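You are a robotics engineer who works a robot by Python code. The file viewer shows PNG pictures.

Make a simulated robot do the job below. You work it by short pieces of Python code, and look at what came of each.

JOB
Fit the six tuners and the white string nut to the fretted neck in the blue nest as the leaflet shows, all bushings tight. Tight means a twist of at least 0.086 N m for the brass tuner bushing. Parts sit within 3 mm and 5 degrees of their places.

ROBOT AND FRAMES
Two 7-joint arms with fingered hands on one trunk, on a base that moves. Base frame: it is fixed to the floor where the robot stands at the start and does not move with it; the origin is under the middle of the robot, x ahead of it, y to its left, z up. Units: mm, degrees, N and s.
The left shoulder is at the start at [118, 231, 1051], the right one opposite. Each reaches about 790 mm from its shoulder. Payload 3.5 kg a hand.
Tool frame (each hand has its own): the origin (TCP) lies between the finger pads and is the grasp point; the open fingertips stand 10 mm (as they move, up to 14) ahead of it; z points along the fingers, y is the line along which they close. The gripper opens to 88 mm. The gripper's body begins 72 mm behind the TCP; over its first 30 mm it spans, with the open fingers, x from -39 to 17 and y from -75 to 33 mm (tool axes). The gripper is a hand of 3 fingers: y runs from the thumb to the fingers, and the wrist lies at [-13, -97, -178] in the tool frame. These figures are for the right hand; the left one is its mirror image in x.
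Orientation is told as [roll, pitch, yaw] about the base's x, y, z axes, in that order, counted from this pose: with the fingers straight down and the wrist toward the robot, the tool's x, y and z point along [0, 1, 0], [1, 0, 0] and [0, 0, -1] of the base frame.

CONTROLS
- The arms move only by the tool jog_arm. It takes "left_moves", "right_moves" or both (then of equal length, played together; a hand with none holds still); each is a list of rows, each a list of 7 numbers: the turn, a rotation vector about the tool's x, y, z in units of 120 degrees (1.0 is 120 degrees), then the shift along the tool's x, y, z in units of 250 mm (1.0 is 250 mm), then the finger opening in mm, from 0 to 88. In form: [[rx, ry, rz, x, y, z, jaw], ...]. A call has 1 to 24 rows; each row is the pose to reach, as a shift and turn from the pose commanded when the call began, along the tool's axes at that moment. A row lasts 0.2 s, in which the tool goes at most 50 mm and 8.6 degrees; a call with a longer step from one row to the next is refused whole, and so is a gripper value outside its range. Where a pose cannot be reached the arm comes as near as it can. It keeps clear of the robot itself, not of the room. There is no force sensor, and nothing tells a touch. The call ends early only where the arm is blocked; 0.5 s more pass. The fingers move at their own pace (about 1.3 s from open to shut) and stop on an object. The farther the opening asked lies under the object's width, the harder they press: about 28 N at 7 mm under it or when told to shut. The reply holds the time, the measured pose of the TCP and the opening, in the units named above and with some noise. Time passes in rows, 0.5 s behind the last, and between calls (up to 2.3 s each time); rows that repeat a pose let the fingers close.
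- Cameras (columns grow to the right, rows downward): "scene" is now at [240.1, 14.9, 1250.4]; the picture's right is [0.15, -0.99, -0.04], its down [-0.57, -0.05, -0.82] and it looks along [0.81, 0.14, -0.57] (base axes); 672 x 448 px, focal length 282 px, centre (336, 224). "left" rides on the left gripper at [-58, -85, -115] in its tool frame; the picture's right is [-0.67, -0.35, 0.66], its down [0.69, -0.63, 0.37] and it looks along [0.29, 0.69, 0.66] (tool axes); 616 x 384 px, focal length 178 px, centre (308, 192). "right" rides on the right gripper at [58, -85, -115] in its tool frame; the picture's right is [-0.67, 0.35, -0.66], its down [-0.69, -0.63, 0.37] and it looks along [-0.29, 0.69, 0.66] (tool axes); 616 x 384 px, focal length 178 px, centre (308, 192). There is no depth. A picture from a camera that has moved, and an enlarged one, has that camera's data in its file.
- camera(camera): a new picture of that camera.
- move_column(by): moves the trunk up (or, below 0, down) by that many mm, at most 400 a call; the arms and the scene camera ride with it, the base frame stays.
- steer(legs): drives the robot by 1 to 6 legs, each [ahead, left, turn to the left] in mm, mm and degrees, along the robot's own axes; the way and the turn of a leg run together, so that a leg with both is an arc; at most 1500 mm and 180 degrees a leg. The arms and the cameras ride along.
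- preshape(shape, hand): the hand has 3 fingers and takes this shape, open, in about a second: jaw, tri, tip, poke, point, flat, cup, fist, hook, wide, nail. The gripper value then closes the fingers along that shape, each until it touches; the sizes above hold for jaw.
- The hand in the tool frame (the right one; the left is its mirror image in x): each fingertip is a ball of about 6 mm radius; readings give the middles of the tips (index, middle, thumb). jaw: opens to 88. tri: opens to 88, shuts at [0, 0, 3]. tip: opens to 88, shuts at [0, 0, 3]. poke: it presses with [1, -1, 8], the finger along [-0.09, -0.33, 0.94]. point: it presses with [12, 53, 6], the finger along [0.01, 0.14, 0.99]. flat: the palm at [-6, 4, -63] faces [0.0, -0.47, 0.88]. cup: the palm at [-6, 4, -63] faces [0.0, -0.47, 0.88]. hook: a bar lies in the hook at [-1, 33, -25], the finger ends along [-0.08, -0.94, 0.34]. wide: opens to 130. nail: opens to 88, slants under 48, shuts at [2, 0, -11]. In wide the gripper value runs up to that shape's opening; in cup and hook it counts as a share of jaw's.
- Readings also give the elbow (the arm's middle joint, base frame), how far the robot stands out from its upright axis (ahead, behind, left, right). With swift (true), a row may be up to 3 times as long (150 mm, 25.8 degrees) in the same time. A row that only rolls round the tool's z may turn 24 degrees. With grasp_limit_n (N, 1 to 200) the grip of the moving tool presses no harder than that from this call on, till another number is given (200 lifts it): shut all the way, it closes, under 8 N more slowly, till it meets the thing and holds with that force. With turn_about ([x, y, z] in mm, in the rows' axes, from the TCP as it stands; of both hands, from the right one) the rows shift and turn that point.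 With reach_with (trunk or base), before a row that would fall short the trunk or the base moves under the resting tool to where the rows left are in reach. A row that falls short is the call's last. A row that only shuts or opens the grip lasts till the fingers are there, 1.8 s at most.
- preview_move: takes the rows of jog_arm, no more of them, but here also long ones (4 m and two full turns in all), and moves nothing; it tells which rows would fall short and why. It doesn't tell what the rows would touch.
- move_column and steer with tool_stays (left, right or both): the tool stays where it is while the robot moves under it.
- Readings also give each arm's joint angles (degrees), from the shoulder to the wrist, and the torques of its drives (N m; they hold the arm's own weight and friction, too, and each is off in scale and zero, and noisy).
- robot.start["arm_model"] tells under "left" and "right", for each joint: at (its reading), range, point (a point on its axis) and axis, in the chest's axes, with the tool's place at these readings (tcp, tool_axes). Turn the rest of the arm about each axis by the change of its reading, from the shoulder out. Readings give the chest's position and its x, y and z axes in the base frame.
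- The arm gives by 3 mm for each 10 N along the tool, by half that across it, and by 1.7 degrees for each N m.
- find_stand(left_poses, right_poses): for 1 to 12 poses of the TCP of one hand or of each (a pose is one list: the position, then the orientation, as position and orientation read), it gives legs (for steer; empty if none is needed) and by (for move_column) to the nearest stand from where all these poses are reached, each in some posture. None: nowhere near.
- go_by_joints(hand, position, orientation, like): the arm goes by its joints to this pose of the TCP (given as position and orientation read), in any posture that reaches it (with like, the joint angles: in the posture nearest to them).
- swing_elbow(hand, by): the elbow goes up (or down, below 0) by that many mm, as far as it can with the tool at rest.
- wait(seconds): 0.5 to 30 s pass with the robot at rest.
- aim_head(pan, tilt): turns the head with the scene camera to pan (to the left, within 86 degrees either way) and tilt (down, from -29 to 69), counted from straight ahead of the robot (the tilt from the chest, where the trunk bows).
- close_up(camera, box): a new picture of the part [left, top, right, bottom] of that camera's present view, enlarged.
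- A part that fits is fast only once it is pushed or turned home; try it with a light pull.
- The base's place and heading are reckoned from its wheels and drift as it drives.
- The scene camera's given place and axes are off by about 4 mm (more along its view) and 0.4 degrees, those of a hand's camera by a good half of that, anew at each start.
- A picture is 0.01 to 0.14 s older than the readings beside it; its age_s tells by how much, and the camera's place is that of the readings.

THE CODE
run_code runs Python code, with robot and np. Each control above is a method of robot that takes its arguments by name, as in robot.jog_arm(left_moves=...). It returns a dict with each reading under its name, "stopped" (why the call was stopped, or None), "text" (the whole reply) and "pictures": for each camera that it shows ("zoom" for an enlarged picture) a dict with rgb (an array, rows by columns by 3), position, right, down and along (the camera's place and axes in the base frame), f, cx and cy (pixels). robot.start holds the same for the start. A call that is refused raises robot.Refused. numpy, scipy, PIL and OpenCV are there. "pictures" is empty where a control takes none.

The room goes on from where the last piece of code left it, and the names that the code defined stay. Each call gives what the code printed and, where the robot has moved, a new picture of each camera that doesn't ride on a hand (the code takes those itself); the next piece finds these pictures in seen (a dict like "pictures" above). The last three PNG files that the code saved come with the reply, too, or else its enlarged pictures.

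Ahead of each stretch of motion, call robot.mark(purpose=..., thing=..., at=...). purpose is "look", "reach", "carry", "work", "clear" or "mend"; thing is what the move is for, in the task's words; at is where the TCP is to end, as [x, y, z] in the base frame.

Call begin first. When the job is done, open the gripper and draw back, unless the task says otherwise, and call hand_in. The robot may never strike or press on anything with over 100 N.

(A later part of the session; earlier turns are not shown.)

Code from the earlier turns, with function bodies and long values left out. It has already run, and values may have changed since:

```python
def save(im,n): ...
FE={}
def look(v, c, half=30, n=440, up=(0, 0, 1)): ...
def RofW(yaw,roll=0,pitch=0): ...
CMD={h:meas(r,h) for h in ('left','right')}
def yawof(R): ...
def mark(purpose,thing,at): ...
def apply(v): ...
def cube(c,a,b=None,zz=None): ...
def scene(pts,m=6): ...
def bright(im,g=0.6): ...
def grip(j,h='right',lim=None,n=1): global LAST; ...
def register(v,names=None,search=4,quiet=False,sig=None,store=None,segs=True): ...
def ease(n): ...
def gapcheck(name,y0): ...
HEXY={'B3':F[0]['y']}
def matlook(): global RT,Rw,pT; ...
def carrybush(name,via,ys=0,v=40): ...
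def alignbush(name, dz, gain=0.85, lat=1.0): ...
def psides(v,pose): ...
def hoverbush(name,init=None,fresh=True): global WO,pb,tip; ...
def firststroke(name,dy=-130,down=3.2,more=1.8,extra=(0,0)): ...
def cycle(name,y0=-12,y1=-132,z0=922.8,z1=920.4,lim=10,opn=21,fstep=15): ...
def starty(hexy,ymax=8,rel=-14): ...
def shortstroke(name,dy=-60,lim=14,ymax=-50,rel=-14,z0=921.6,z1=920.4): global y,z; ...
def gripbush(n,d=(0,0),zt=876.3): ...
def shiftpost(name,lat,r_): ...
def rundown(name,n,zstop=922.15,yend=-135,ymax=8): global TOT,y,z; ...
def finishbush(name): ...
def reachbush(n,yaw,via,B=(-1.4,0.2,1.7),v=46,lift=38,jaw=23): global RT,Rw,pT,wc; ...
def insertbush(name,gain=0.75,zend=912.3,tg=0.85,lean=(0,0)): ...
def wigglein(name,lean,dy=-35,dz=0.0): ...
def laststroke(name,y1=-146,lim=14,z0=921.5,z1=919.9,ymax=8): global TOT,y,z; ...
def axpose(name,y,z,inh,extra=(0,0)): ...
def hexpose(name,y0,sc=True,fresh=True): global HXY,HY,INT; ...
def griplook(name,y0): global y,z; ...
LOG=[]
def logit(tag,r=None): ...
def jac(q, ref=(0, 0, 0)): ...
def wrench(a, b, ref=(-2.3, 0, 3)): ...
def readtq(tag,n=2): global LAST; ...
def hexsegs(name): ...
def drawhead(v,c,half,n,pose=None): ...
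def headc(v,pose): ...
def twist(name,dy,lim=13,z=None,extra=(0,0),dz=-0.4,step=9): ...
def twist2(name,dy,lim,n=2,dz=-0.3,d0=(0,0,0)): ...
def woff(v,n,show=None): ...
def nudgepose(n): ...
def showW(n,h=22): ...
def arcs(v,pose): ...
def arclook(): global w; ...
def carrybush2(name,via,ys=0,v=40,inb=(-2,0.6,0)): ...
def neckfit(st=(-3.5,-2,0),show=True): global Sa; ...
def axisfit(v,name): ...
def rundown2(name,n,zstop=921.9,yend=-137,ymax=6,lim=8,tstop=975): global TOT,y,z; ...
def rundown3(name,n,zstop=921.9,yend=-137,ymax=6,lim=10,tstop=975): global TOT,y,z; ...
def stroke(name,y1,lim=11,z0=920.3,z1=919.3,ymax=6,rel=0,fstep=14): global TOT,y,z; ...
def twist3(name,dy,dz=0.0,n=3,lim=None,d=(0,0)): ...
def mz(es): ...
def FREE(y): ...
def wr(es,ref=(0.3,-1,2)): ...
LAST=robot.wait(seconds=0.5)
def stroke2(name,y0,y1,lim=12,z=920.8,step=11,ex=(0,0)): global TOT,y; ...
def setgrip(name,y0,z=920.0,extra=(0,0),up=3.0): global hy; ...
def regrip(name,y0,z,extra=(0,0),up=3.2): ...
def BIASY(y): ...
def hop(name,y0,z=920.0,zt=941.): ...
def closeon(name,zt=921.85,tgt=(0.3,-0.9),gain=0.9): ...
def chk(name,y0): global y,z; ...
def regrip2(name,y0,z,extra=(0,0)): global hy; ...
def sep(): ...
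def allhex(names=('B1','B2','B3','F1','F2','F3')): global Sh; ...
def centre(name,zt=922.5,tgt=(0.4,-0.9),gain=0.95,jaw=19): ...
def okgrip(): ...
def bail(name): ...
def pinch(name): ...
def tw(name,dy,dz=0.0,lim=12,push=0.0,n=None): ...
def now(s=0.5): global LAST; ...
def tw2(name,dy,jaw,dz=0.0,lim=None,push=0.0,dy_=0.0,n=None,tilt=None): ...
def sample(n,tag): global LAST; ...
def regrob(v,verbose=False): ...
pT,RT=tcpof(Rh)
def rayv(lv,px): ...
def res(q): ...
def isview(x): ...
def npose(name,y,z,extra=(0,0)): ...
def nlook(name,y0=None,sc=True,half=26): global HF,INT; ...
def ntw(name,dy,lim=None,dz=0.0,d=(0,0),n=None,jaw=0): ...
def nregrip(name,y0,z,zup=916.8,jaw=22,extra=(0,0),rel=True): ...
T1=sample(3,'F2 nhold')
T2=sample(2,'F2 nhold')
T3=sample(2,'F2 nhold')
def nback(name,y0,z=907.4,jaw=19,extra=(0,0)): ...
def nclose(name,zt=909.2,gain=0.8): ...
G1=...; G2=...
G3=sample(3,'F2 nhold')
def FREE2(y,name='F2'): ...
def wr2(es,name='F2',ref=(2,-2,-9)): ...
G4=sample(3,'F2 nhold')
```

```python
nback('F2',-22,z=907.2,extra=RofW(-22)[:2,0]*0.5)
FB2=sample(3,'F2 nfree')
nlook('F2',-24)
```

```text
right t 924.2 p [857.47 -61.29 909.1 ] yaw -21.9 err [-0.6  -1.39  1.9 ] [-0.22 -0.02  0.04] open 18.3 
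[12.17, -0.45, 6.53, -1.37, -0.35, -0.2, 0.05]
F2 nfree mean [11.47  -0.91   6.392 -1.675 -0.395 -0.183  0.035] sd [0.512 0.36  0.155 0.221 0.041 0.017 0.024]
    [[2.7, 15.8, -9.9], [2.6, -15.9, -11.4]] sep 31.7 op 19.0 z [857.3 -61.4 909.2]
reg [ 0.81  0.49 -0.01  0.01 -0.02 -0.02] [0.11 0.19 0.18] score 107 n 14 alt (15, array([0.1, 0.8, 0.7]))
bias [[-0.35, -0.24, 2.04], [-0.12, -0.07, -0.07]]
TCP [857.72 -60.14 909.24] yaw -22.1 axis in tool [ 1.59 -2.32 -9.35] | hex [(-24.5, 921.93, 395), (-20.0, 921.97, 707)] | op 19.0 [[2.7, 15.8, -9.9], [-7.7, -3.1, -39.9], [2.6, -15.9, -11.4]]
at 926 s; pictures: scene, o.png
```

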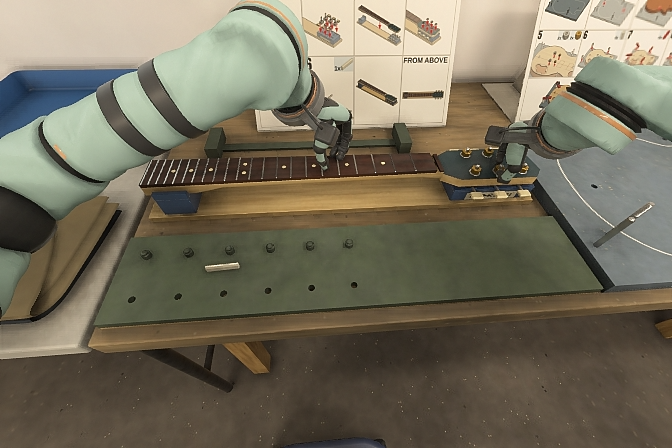

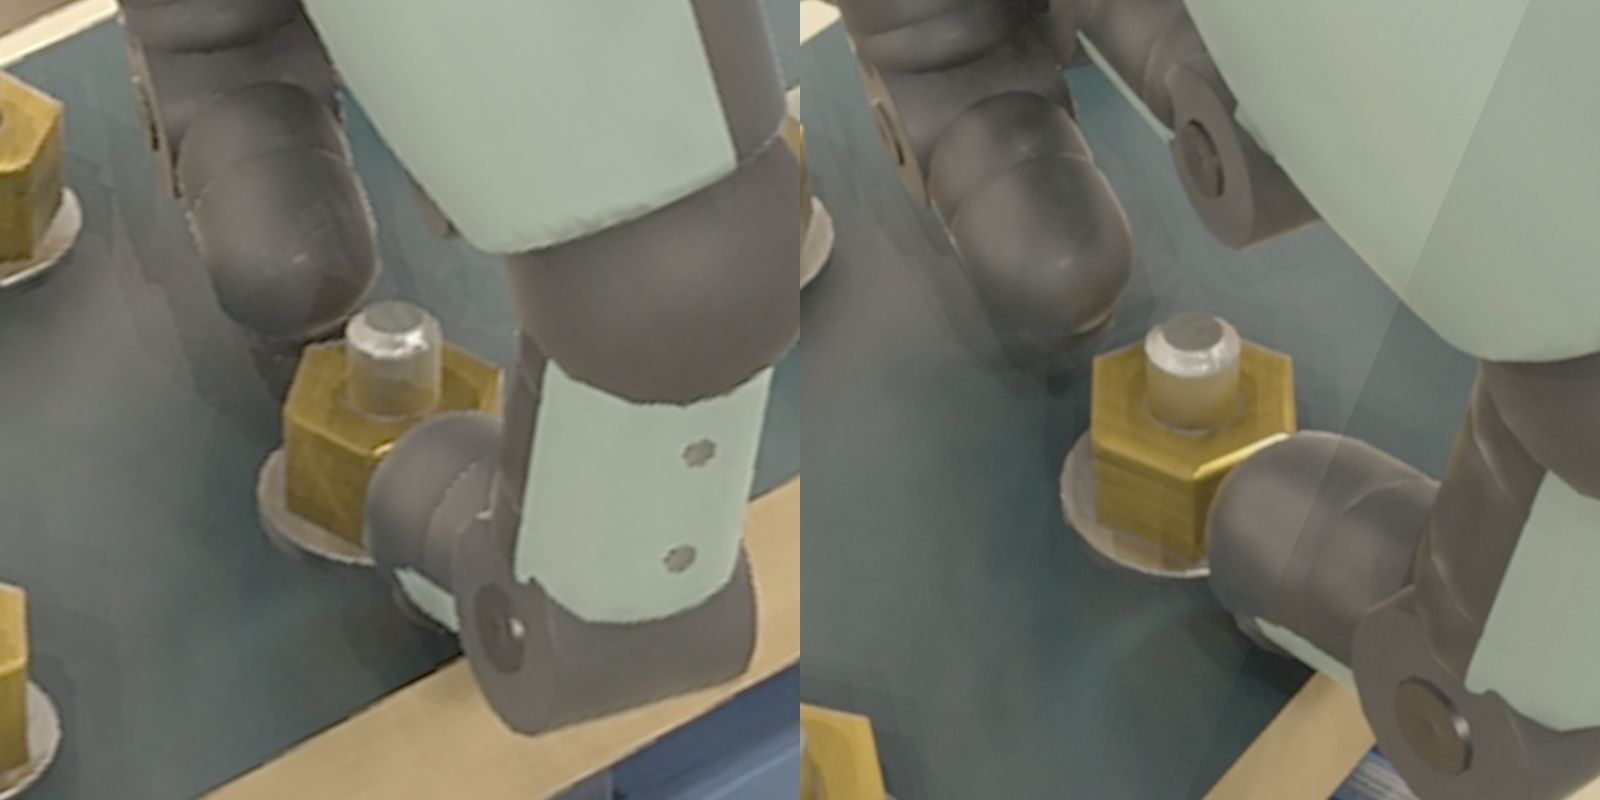

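```python
HEXY['F2']=-142.;hexsegs('F2')
if nclose('F2'):
    ntw('F2',-4,dz=-3.6,n=2)
    ntw('F2',-12,lim=18,n=3);H1=sample(3,'F2 nhold');print(*wr2(H1))
nlook('F2',-24)
```

```text
right t 927.2 p [854.96 -60.44 909.7 ] yaw -22.1 err [-2.67 -0.37  2.55] [-0.07  0.35 -0.06] open 8.4 
   closed [[3.6, 8.7, -10.3], [-7.2, -2.7, -44.8], [2.1, -13.1, -12.2]] sep 21.8 OK
right t 928.1 p [856.48 -59.85 907.9 ] yaw -25.9 err [-1.02  0.26  4.35] [0.13 0.05 0.15] open 8.5 
    [[3.6, 8.7, -10.3], [-6.7, -1.8, -48.5], [1.2, -12.9, -11.0]] sep 21.6 [7.41, -1.87, 3.63, 0.61, 0.71, 0.4, -0.1]
right t 928.9 p [856.14 -59.71 907.7 ] yaw -37.6 err [-0.91  0.43  4.15] [-0.16  0.12  0.34] open 6.8 
    [[3.0, 8.4, -10.1], [-6.7, -1.8, -48.5], [0.7, -11.3, -12.2]] sep 19.7 [8.71, -0.73, 4.7, -0.94, 0.55, 0.43, -0.08]
F2 nhold mean [ 9.172 -0.565  4.312 -0.678  0.495  0.552 -0.112] sd [0.311 0.344 0.287 0.229 0.039 0.087 0.025]
    [[3.0, 8.4, -10.1], [0.7, -11.3, -12.2]] sep 19.7 op 6.8 z [856.1 -59.8 907.7]
[-3.428 -2.624  4.058  0.    -0.     0.027] [-0.46 -0.06  0.39 -0.05 -0.    0.01 -0.  ]
reg [ 0.63 -0.87 -0.06  0.06 -0.05 -0.05] [0.13 0.16 0.16] score 102 n 14 alt (87, array([ 0.1, -0.2,  0.6]))
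bias [[-0.36, -0.12, 4.22], [-0.08, -0.07, 0.1]]
TCP [856.7  -60.25 907.78] yaw -37.9 axis in tool [  1.53  -1.87 -10.8 ] | hex [(-32.5, 921.1, 97), (-33.5, 921.56, 493)] | op 6.8 [[3.0, 8.4, -10.1], [-6.7, -1.8, -48.5], [0.7, -11.3, -12.2]]
at 930 s; pictures: scene, o.png
```

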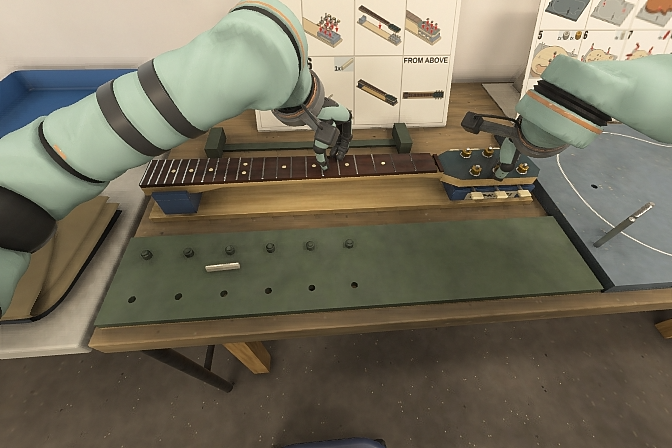

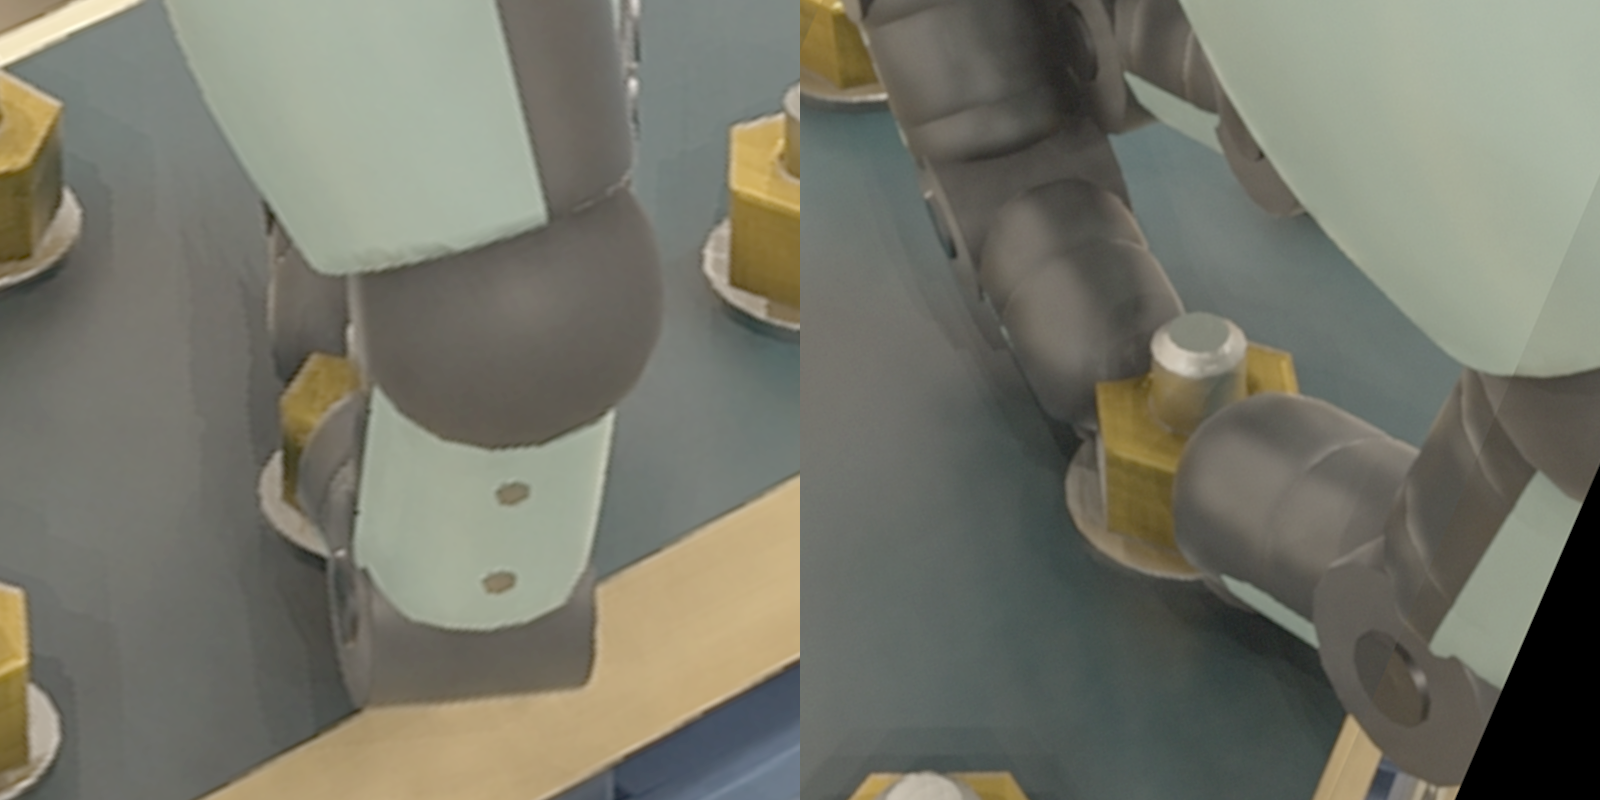

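```python
ntw('F2',-14);nlook('F2',-46,sc=False)
if HF[0]['y']-yawof(RT)<12:
    ntw('F2',-14);H2=sample(2,'F2 nhold');print(*wr2(H2))
    nlook('F2',-58)
Sa=apply(scene(cube(np.array([830,-58,900.]),45,75,25),3))
save(bright(look(Sa,np.array([835,-58,902.]),65,1100)['rgb'],0.6)[200:950],'o2.png')
```

```text
right t 931.1 p [855.15 -59.29 907.3 ] yaw -51.5 err [-1.43  0.71  3.75] [0.22 0.05 0.55] open 6.2 
    [[3.0, 8.4, -10.1], [-6.7, -1.8, -48.5], [0.7, -11.3, -12.2]] sep 19.7 [8.81, -0.5, 3.69, -0.75, 0.72, 0.61, -0.1]
reg [ 0.06 -0.12  1.06 -0.   -0.01  0.04] [0.15 0.13 0.17] score 102 n 1 alt (101, array([ 0.6, -0.8,  0.3]))
bias [[-1.1, 0.75, 5.02], [0.22, 0.04, 0.59]]
TCP [855.47 -59.26 908.58] yaw -51.4 axis in tool [ 1.32 -0.71 -9.95] | hex [(-46.0, 921.44, 439)] | op 6.2 [[3.0, 8.4, -10.1], [-6.7, -1.8, -48.5], [0.7, -11.3, -12.2]]
right t 932.0 p [855.16 -60.41 904.5 ] yaw -65.9 err [-0.96 -0.64  0.95] [0.14 0.17 0.15] open 6.2 
    [[3.2, 4.8, -13.3], [-6.7, -1.8, -48.5], [1.7, -8.9, -13.9]] sep 13.7 [13.7, -0.21, 5.85, -1.22, 0.17, 0.51, -0.11]
F2 nhold mean [13.253 -0.08   5.713 -0.96   0.467  0.487 -0.167] sd [0.722 0.135 0.127 0.322 0.268 0.206 0.081]
    [[4.3, 6.5, -10.5], [0.2, -10.5, -12.2]] sep 17.0 op 6.0 z [854.  -59.4 906.8]
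[-4.068 -3.019 -0.375  0.001  0.    -0.065] [-0.14  0.43  0.19 -0.01  0.02 -0.01 -0.  ]
reg [ 0.27 -1.56 -0.64 -0.02 -0.04 -0.15] [0.14 0.1  0.1 ] score 126 n 15 alt None
bias [[-1.27, -0.83, 2.6], [0.06, -0.22, 0.1]]
TCP [854.84 -60.6  906.15] yaw -65.9 axis in tool [  2.18  -1.85 -12.41] | hex [(-55.0, 921.83, 235), (-55.5, 921.7, 452)] | op 6.0 [[4.3, 6.5, -10.5], [-6.7, -1.8, -48.5], [0.2, -10.5, -12.2]]
at 933 s; pictures: scene, o.png, o2.png
```

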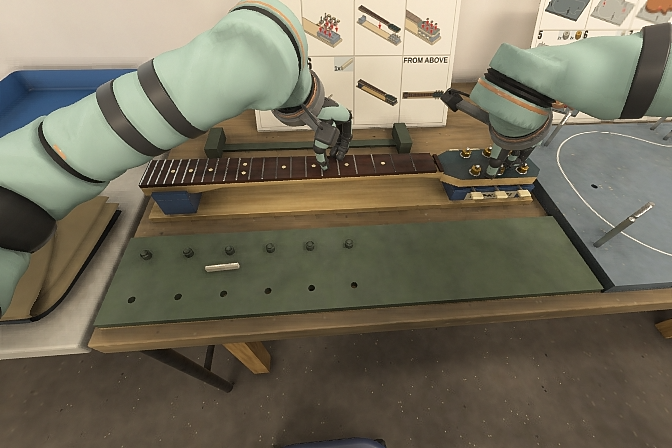

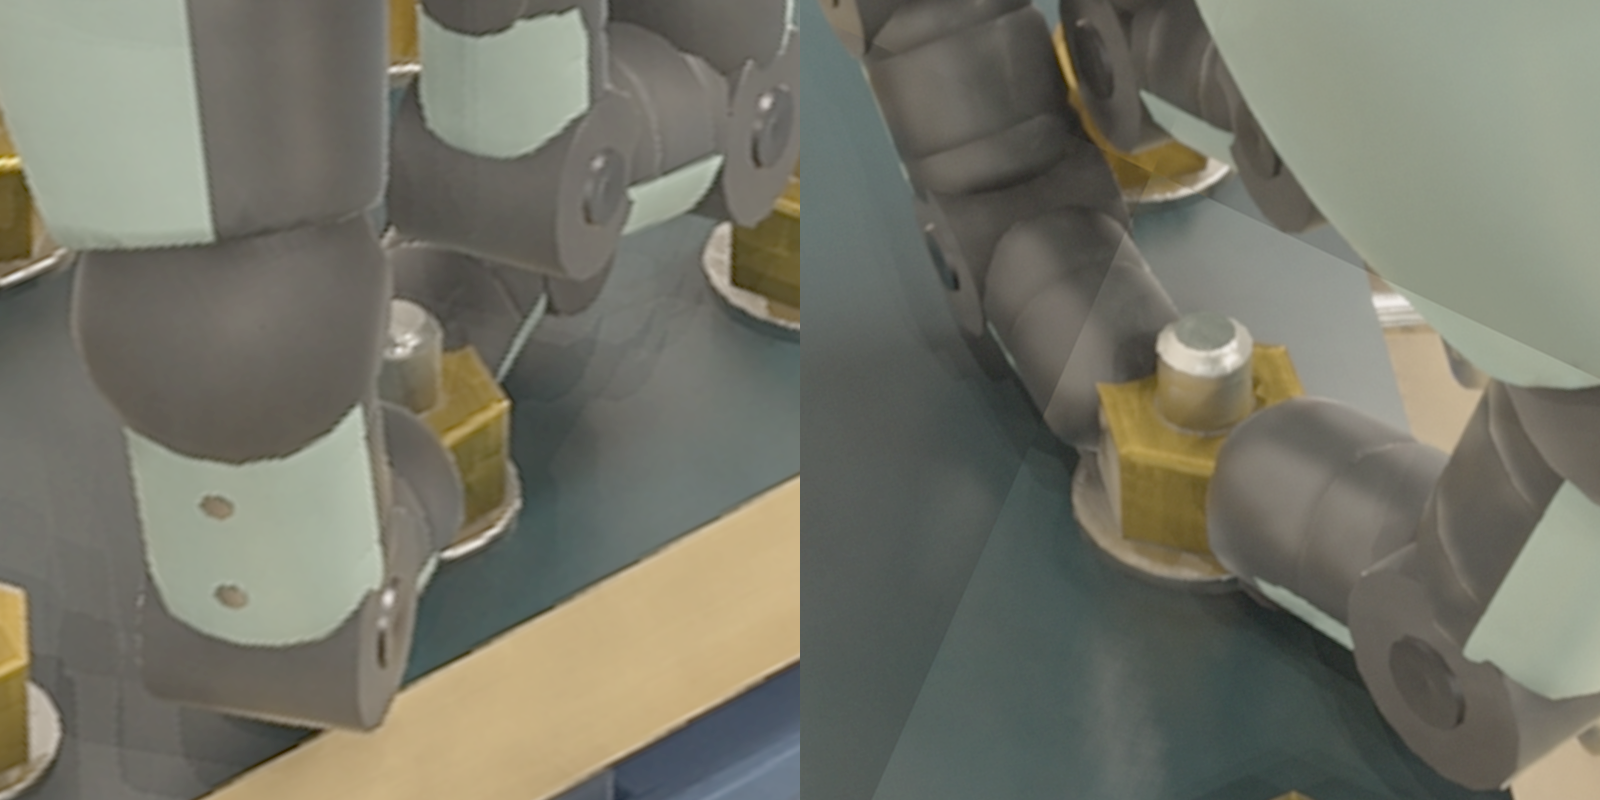

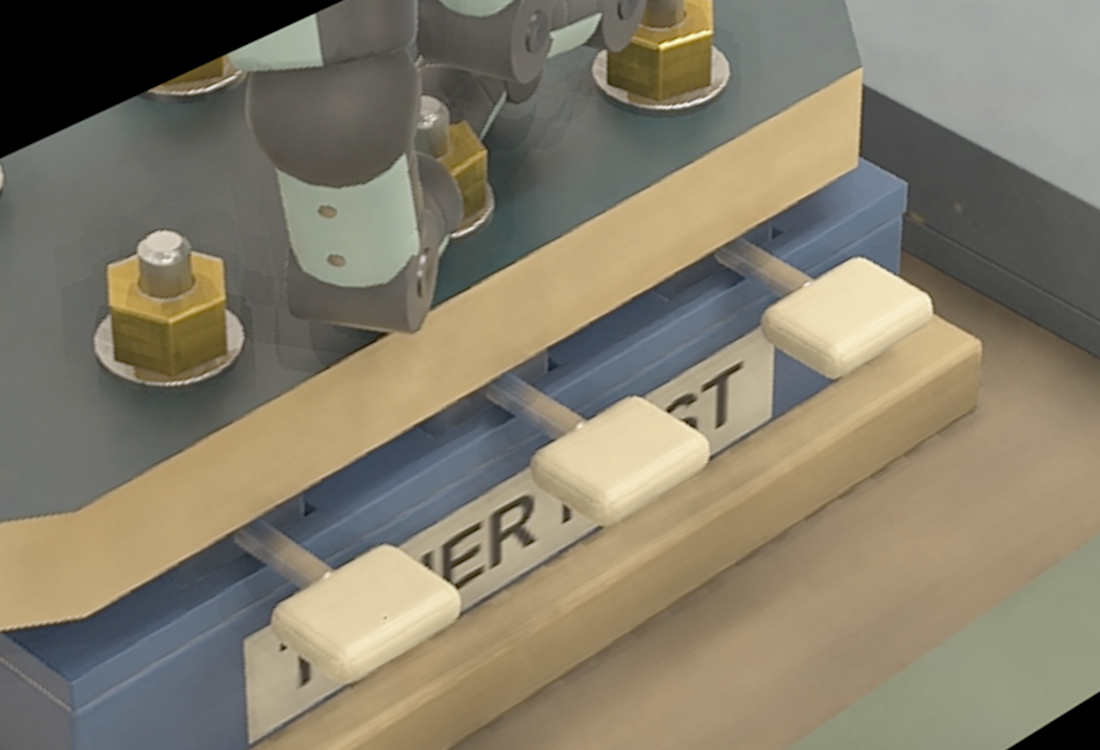

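```python
p0,R0=CMD['right'];mark('clear','brass tuner bushing',np.r_[p0[:2],907.4]);grip(17,lim=6)
nlook('F2',-56,sc=False)
nback('F2',0,z=907.4,extra=RofW(0)[:2,0]*0.7)
nlook('F2',3);print([f['xy'].round(2) for f in HF])
```

```text
right t 934.2 p [851.72 -58.93 906.7 ] yaw -65.9 err [-4.4   0.84  3.15] [0.05 0.13 0.05] open 17.6 
[[2.2, 14.9, -9.6], [-7.9, -3.2, -40.5], [1.1, -15.9, -10.9]]
moved during pictures [-0.08 -0.12 -0.2 ]
reg [ 0.69 -1.34 -0.22  0.06 -0.01 -0.03] [0.14 0.11 0.1 ] score 131 n 15 alt None
bias [[-2.25, -0.2, 2.51], [0.11, 0.13, 0.02]]
TCP [853.87 -59.97 906.06] yaw -66.0 axis in tool [  2.74  -0.91 -12.48] | hex [(-53.5, 921.83, 782)] | op 17.6 [[2.2, 14.9, -9.6], [-7.9, -3.2, -40.5], [1.1, -15.9, -10.9]]
right t 939.5 p [856.21 -58.98 908.3 ] yaw 0.0 err [-2.29  0.27  0.9 ] [-0.1   0.1   0.05] open 18.7 
[11.28, -0.57, 6.57, -1.54, -0.25, -0.21, -0.02]
reg [ 0.66  0.08 -0.18  0.03  0.01 -0.03] [0.09 0.2  0.23] score 100 n 14 alt (91, array([ 1.2, -0.1, -0.8]))
bias [[-0.8, 0.02, 1.97], [-0.07, 0.11, 0.02]]
TCP [857.7  -59.23 909.37] yaw 0.0 axis in tool [ 1.57 -1.55 -9.19] | hex [(4.0, 921.79, 480), (6.0, 922.0, 752)] | op 18.7 [[2.5, 16.3, -9.6], [-7.9, -3.2, -40.5], [1.1, -15.9, -10.9]]
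[array([855.75, -58.05]), array([855.72, -57.58])]
at 940 s; pictures: scene, o.png
```

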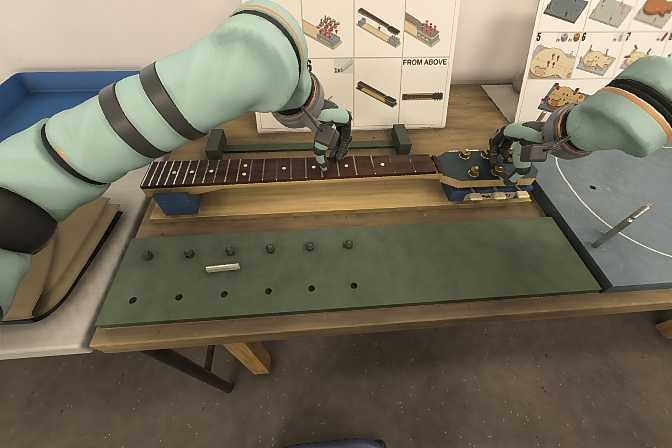

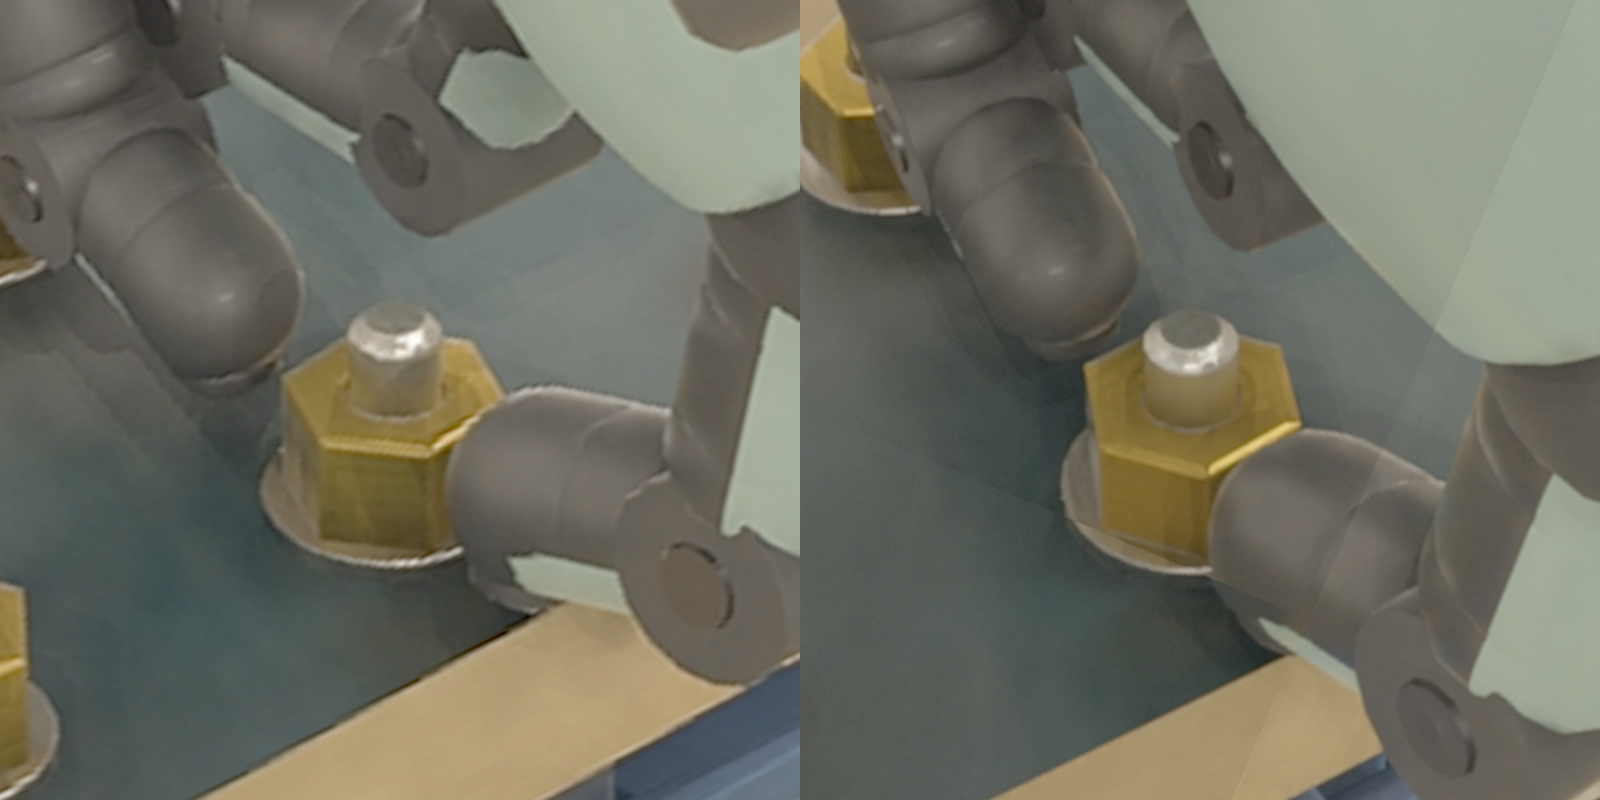

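```python
HEXY['F2']=-115.;hexsegs('F2')
if nclose('F2',zt=909.4):
    ntw('F2',-8,dz=-2.6,n=2)
    ntw('F2',-18,lim=17,n=3);K1=sample(2,'F2 nhold');print(*wr2(K1))
nlook('F2',-15)
```

```text
right t 941.0 p [857.23 -61.13 908.4 ] yaw -0.1 err [-1.55 -1.53  0.96] [-0.   -0.   -0.05] open 9.3 
   closed [[3.4, 9.0, -11.4], [-6.7, -3.0, -45.3], [1.4, -11.7, -11.8]] sep 20.7 OK
right t 941.9 p [857.27 -60.82 908.3 ] yaw -7.9 err [-1.31 -1.03  3.46] [ 0.1  -0.01  0.15] open 9.0 
    [[3.1, 9.0, -9.4], [-6.5, -2.1, -49.2], [0.7, -12.8, -11.5]] sep 21.8 [8.33, -1.58, 5.06, -0.32, 0.21, 0.08, 0.03]
right t 943.0 p [856.24 -59.69 909.1 ] yaw -25.6 err [-1.78  0.36  4.26] [-0.04 -0.09  0.45] open 8.4 
    [[2.2, 8.3, -10.1], [-6.5, -2.1, -49.2], [-1.0, -13.2, -12.4]] sep 21.5 [9.58, -1.45, 4.62, -0.2, 0.19, 0.12, 0.06]
F2 nhold mean [ 9.537 -1.31   4.983 -0.543  0.163 -0.09   0.067] sd [0.278 0.121 0.317 0.301 0.046 0.182 0.031]
    [[2.2, 8.3, -10.1], [-1.0, -13.2, -12.4]] sep 21.5 op 8.9 z [856.3 -59.8 908.9]
[ 1.285 -1.169  4.614 -0.001  0.001  0.082] [-0.16  0.36  0.01  0.22 -0.04 -0.    0.  ]
reg [ 1.3  -0.43 -0.18 -0.01  0.01 -0.05] [0.12 0.18 0.19] score 101 n 13 alt (44, array([ 1.2, -1.2, -1. ]))
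bias [[-0.8, -0.52, 3.93], [-0.14, -0.04, 0.4]]
TCP [857.22 -60.56 908.77] yaw -25.6 axis in tool [ 2.01 -2.14 -9.82] | hex [(5.0, 921.63, 263), (5.5, 921.76, 461)] | op 8.9 [[2.2, 8.3, -10.1], [-6.5, -2.1, -49.2], [-1.0, -13.2, -12.4]]
at 944 s; pictures: scene, o.png
```

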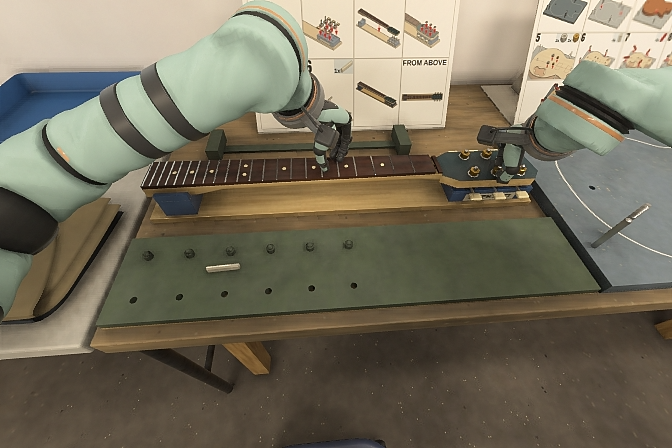

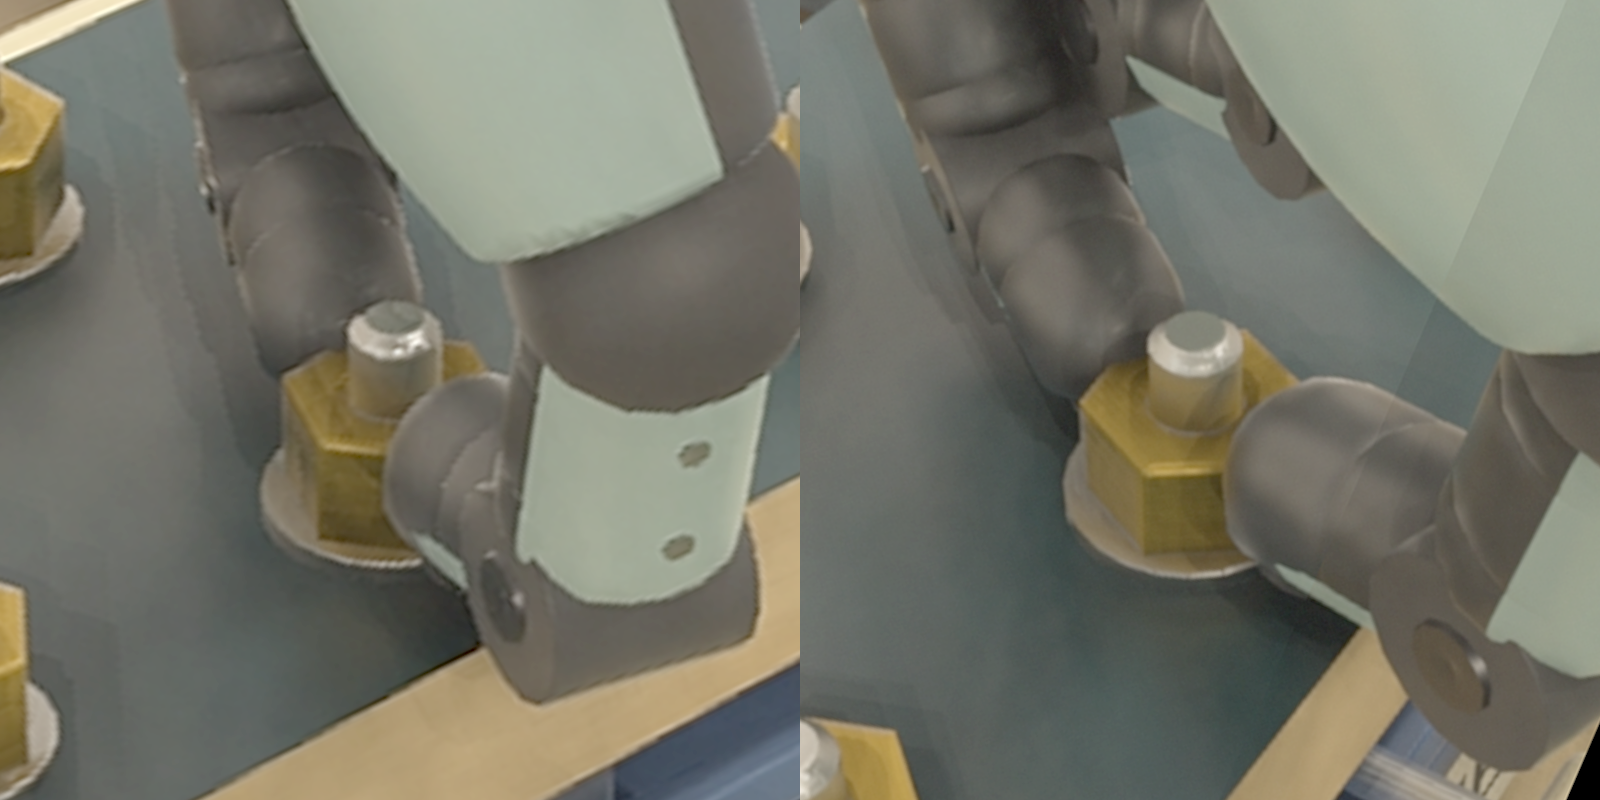

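```python
def nopen(j=18):
    p0,R0=CMD['right'];mark('clear','brass tuner bushing',np.r_[p0[:2],907.4]);grip(j,lim=6)
nopen()
nback('F2',6,z=907.3,jaw=18,extra=RofW(6)[:2,0]*0.7)
nlook('F2',5);print([f['xy'].round(2) for f in HF]);print(LAST['right_joint angles'])
```

```text
right t 945.2 p [856.11 -59.51 907.  ] yaw -25.6 err [-1.92  0.53  2.16] [-0.22 -0.    0.34] open 17.9 
[[1.5, 14.9, -9.9], [-7.8, -3.8, -41.0], [0.7, -16.2, -11.0]]
right t 946.4 p [856.54 -59.12 909.3 ] yaw 6.1 err [-2.01 -0.11  2.  ] [-0.23  0.28  0.14] open 17.9 
[9.86, -0.43, 6.75, -2.0, -0.22, -0.37, 0.02]
reg [ 0.38  0.52 -0.06  0.03 -0.03 -0.07] [0.09 0.21 0.24] score 97 n 14 alt (91, array([ 0.8,  0.4, -0.6]))
bias [[-1.1, 0.13, 2.49], [-0.2, 0.25, 0.07]]
TCP [857.45 -58.89 909.79] yaw 6.1 axis in tool [ 1.38 -1.2  -8.75] | hex [(5.5, 921.8, 494), (8.5, 921.97, 832)] | op 17.9 [[1.5, 14.9, -9.9], [-6.8, -4.1, -39.7], [1.3, -15.7, -11.1]]
[array([855.62, -58.03]), array([855.88, -57.47])]
[126.4, 95.4, -111.9, 117.8, -119.8, 54.2, -143.2]
at 946 s; pictures: scene, o.png
```

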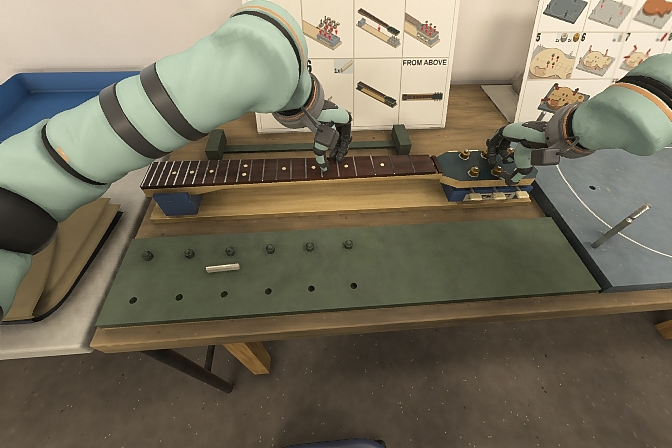

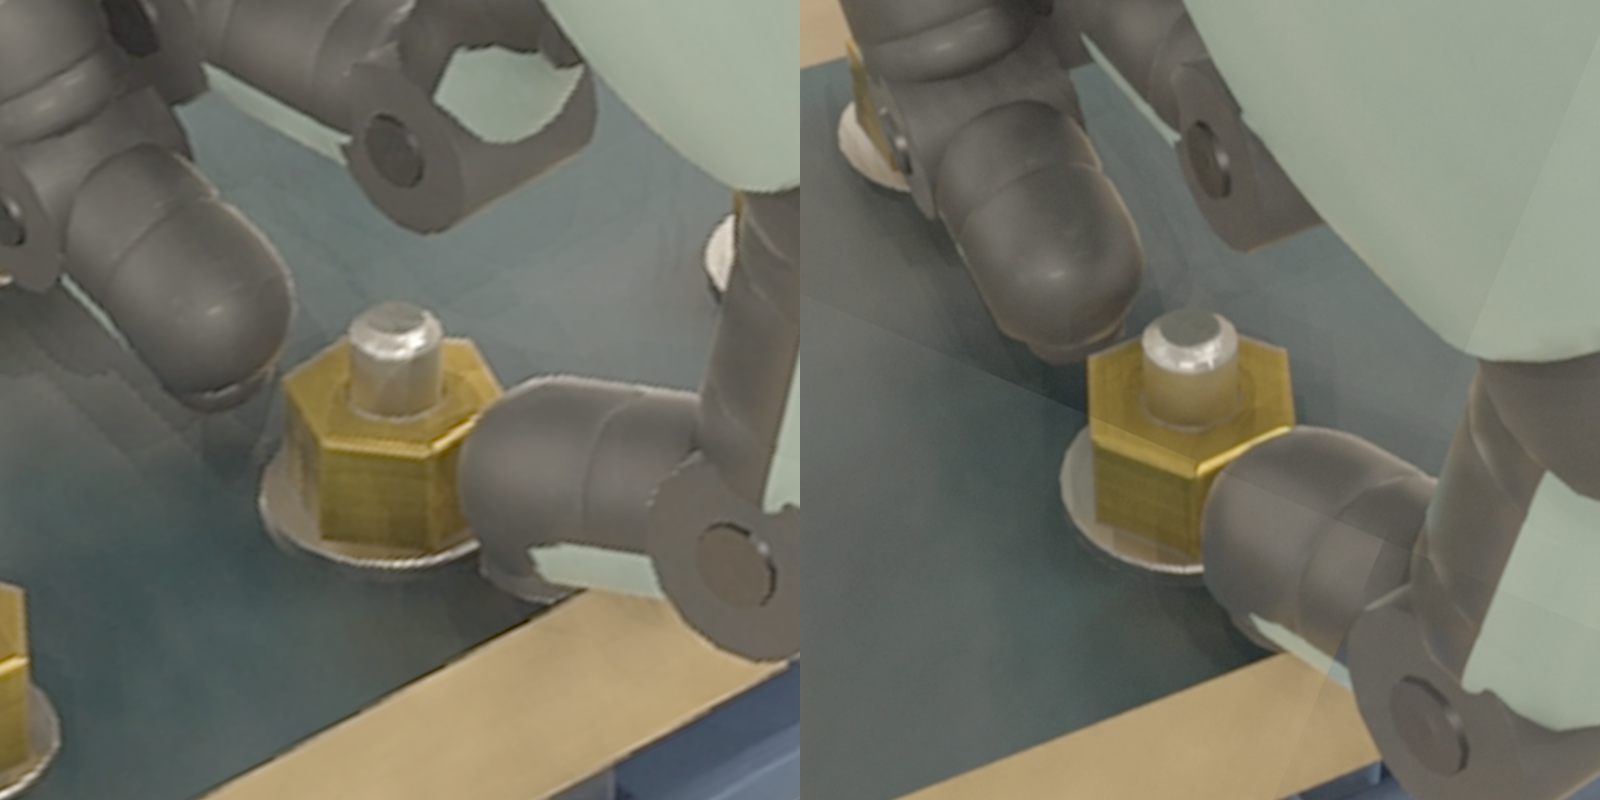

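```python
if nclose('F2',zt=909.3):
    ntw('F2',-1,dz=-3.2,n=2)
    ntw('F2',-1,lim=17,n=3)
    ntw('F2',-11,n=2);print(*wr2(LOG[-1:]))
nlook('F2',0)
```

```text
right t 947.8 p [857.09 -59.32 909.1 ] yaw 5.9 err [-2.08  0.13  2.17] [-0.11  0.09 -0.05] open 8.2 
   closed [[2.5, 8.8, -9.8], [-7.1, -2.6, -44.8], [2.0, -13.0, -11.9]] sep 21.8 OK
right t 948.5 p [858.39 -58.16 908.6 ] yaw 5.2 err [-0.74  1.34  4.87] [-0.02  0.2   0.25] open 8.6 
    [[2.9, 8.5, -9.8], [-7.0, -2.0, -48.3], [2.0, -13.0, -11.9]] sep 21.5 [8.09, -1.54, 4.58, -0.11, 0.25, 0.12, -0.14]
right t 949.5 p [858.1 -57.7 908.7] yaw 4.2 err [-1.01  1.83  4.97] [-0.    0.    0.25] open 8.1 
    [[3.3, 8.4, -9.8], [-7.1, -0.3, -49.1], [1.4, -11.5, -11.8]] sep 19.9 [7.34, -0.95, 3.7, -0.11, 0.34, 0.25, -0.01]
right t 950.3 p [857.69 -57.68 909.1 ] yaw -6.5 err [-1.18  2.18  5.37] [0.11 0.09 0.45] open 8.0 
    [[3.3, 8.4, -9.8], [-7.1, -0.3, -49.1], [-1.3, -12.8, -11.7]] sep 21.2 [6.67, -0.82, 3.23, -0.59, 0.16, 0.73, 0.06]
[-1.805 -1.793  7.691 -0.003 -0.003  0.218] [-0.21 -0.16  0.09  0.49 -0.16  0.02  0.  ]
reg [ 0.94  0.28  0.18  0.01  0.03 -0.  ] [0.1  0.2  0.21] score 101 n 13 alt (63, array([ 1.1, -0.1, -0.6]))
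bias [[-0.5, 2.03, 4.84], [0.12, 0.12, 0.45]]
TCP [858.37 -57.83 908.57] yaw -6.6 axis in tool [ -0.09  -2.2  -10.01] | hex [(4.5, 921.41, 268), (3.5, 921.43, 405)] | op 8.0 [[3.3, 8.4, -9.8], [-7.1, -0.3, -49.1], [-1.3, -12.8, -11.7]]
at 950 s; pictures: scene, o.png
```

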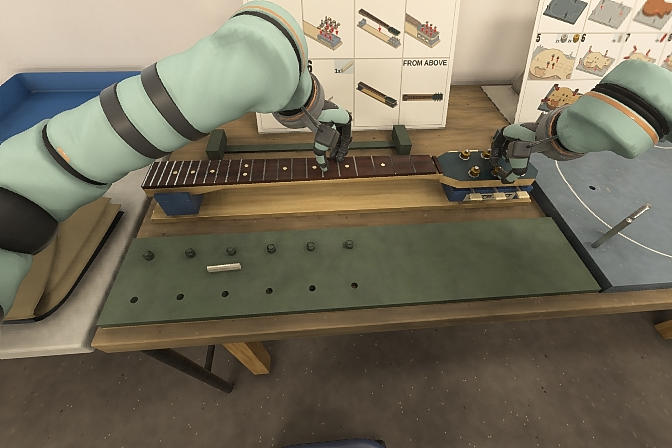

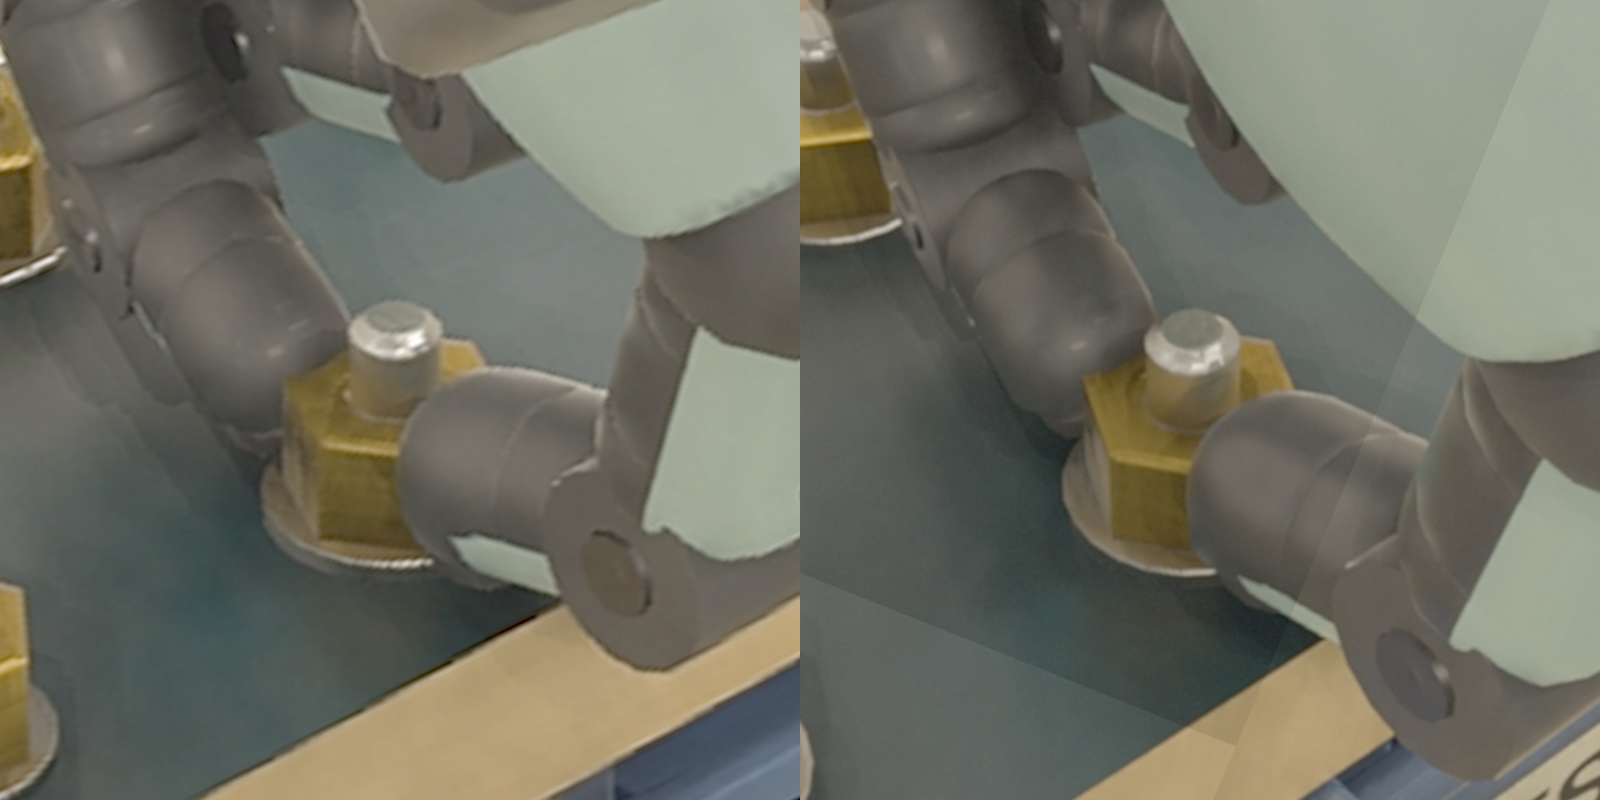

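```python
L1_=sample(4,'F2 nhold');print(*wr2(L1_))
ntw('F2',-6,n=1,d=(-0.5,0));L2_=sample(3,'F2 nhold');print(*wr2(L2_))
nlook('F2',2)
```

```text
F2 nhold mean [ 6.868 -0.51   3.396 -0.896  0.228  0.678  0.034] sd [0.268 0.261 0.151 0.285 0.044 0.034 0.017]
    [[3.3, 8.4, -9.8], [-1.3, -12.8, -11.7]] sep 21.2 op 8.1 z [857.7 -57.8 909. ]
[-1.91  -1.907  7.161 -0.001 -0.001  0.185] [-0.21  0.11  0.1   0.21 -0.06  0.    0.  ]
right t 952.8 p [857.85 -57.96 909.  ] yaw -12.2 err [-0.74  2.51  5.27] [ 0.27 -0.16  0.76] open 8.1 
    [[2.7, 8.9, -10.2], [-7.1, -0.3, -49.1], [-1.3, -12.8, -11.7]] sep 21.7 [7.17, -0.39, 3.33, -1.19, 0.14, 0.78, 0.02]
F2 nhold mean [ 6.965 -0.29   3.262 -1.217  0.158  0.815  0.055] sd [0.189 0.283 0.104 0.211 0.028 0.048 0.026]
    [[3.4, 8.3, -10.5], [0.2, -13.2, -12.0]] sep 21.5 op 8.2 z [857.7 -57.7 909.1]
[-3.123 -1.368  6.931 -0.002 -0.001  0.24 ] [-0.3  -0.1   0.19  0.25 -0.08  0.01  0.  ]
reg [ 0.15 -0.37 -0.29 -0.    0.01  0.02] [0.1  0.18 0.19] score 106 n 2 alt (100, array([ 0.8, -0.5, -0.6]))
bias [[-0.56, 2.29, 4.82], [0.27, -0.15, 0.78]]
TCP [858.03 -58.18 908.55] yaw -12.2 axis in tool [  0.11  -1.88 -10.03] | hex [(-9.5, 921.16, 284), (-1.0, 921.43, 420)] | op 8.2 [[3.4, 8.3, -10.5], [-7.1, -0.3, -49.1], [0.2, -13.2, -12.0]]
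at 954 s; pictures: scene, o.png
```

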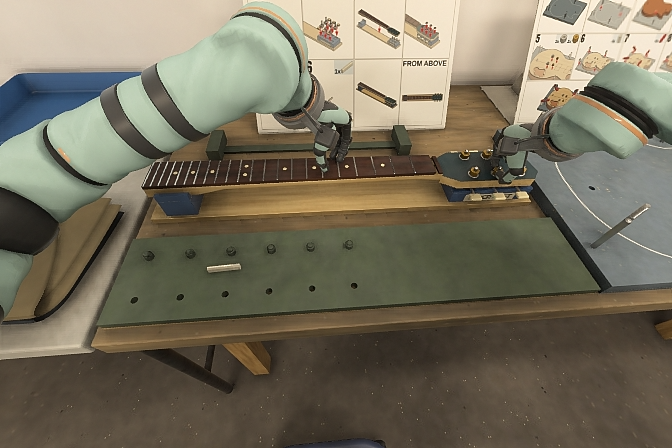

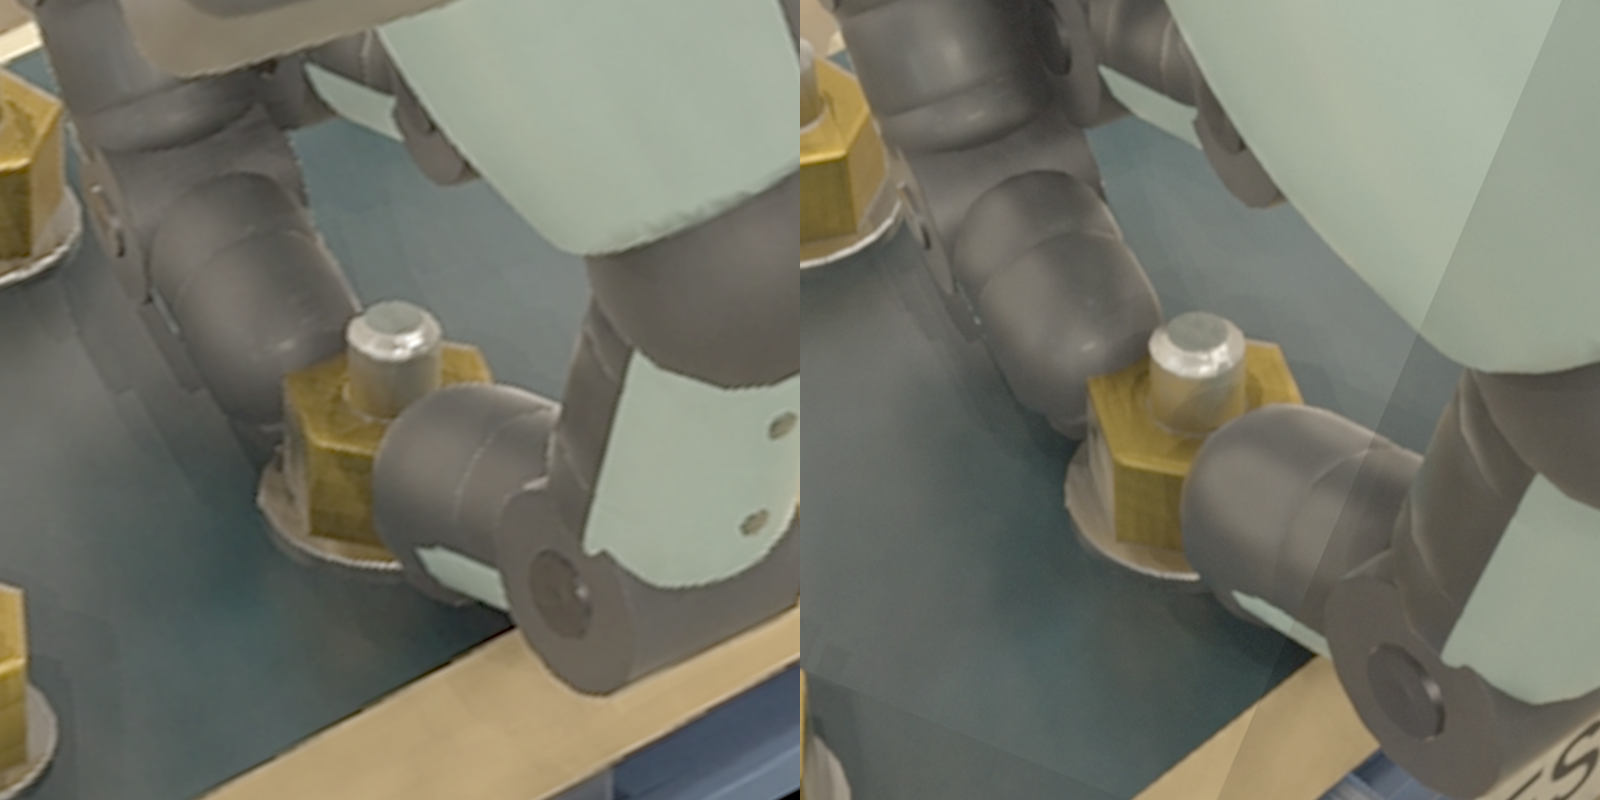

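```python
nopen()
nlook('F2',0);print([f['xy'].round(2) for f in HF])
Sa=register(scene(cube(np.array([865,-58,905.]),85,85,30)+cube(FE['d7'][1],6),3),quiet=True)
save(bright(look(Sa,np.array([835,-58,902.]),65,1100)['rgb'],0.6)[200:950],'o2.png')
```

```text
right t 955.6 p [855.97 -59.84 906.1 ] yaw -12.8 err [-2.62  0.62  2.37] [0.22 0.05 0.26] open 19.1 
[[1.8, 15.4, -11.3], [-7.9, -2.1, -43.8], [0.6, -16.7, -11.9]]
reg [ 1.43 -0.47  0.37  0.04  0.03 -0.05] [0.1  0.19 0.19] score 102 n 12 alt (20, array([-0.2,  0.3,  0.9]))
bias [[-0.56, 0.45, 2.24], [0.26, 0.08, 0.21]]
TCP [858.03 -60.02 905.97] yaw -12.8 axis in tool [  1.88  -2.24 -12.61] | hex [(1.0, 921.69, 526), (1.0, 921.7, 687)] | op 19.1 [[1.8, 15.4, -11.3], [-7.9, -2.1, -43.8], [0.6, -16.7, -11.9]]
[array([855.89, -58.  ]), array([855.8 , -57.71])]
at 956 s; pictures: scene, o.png, o2.png
```

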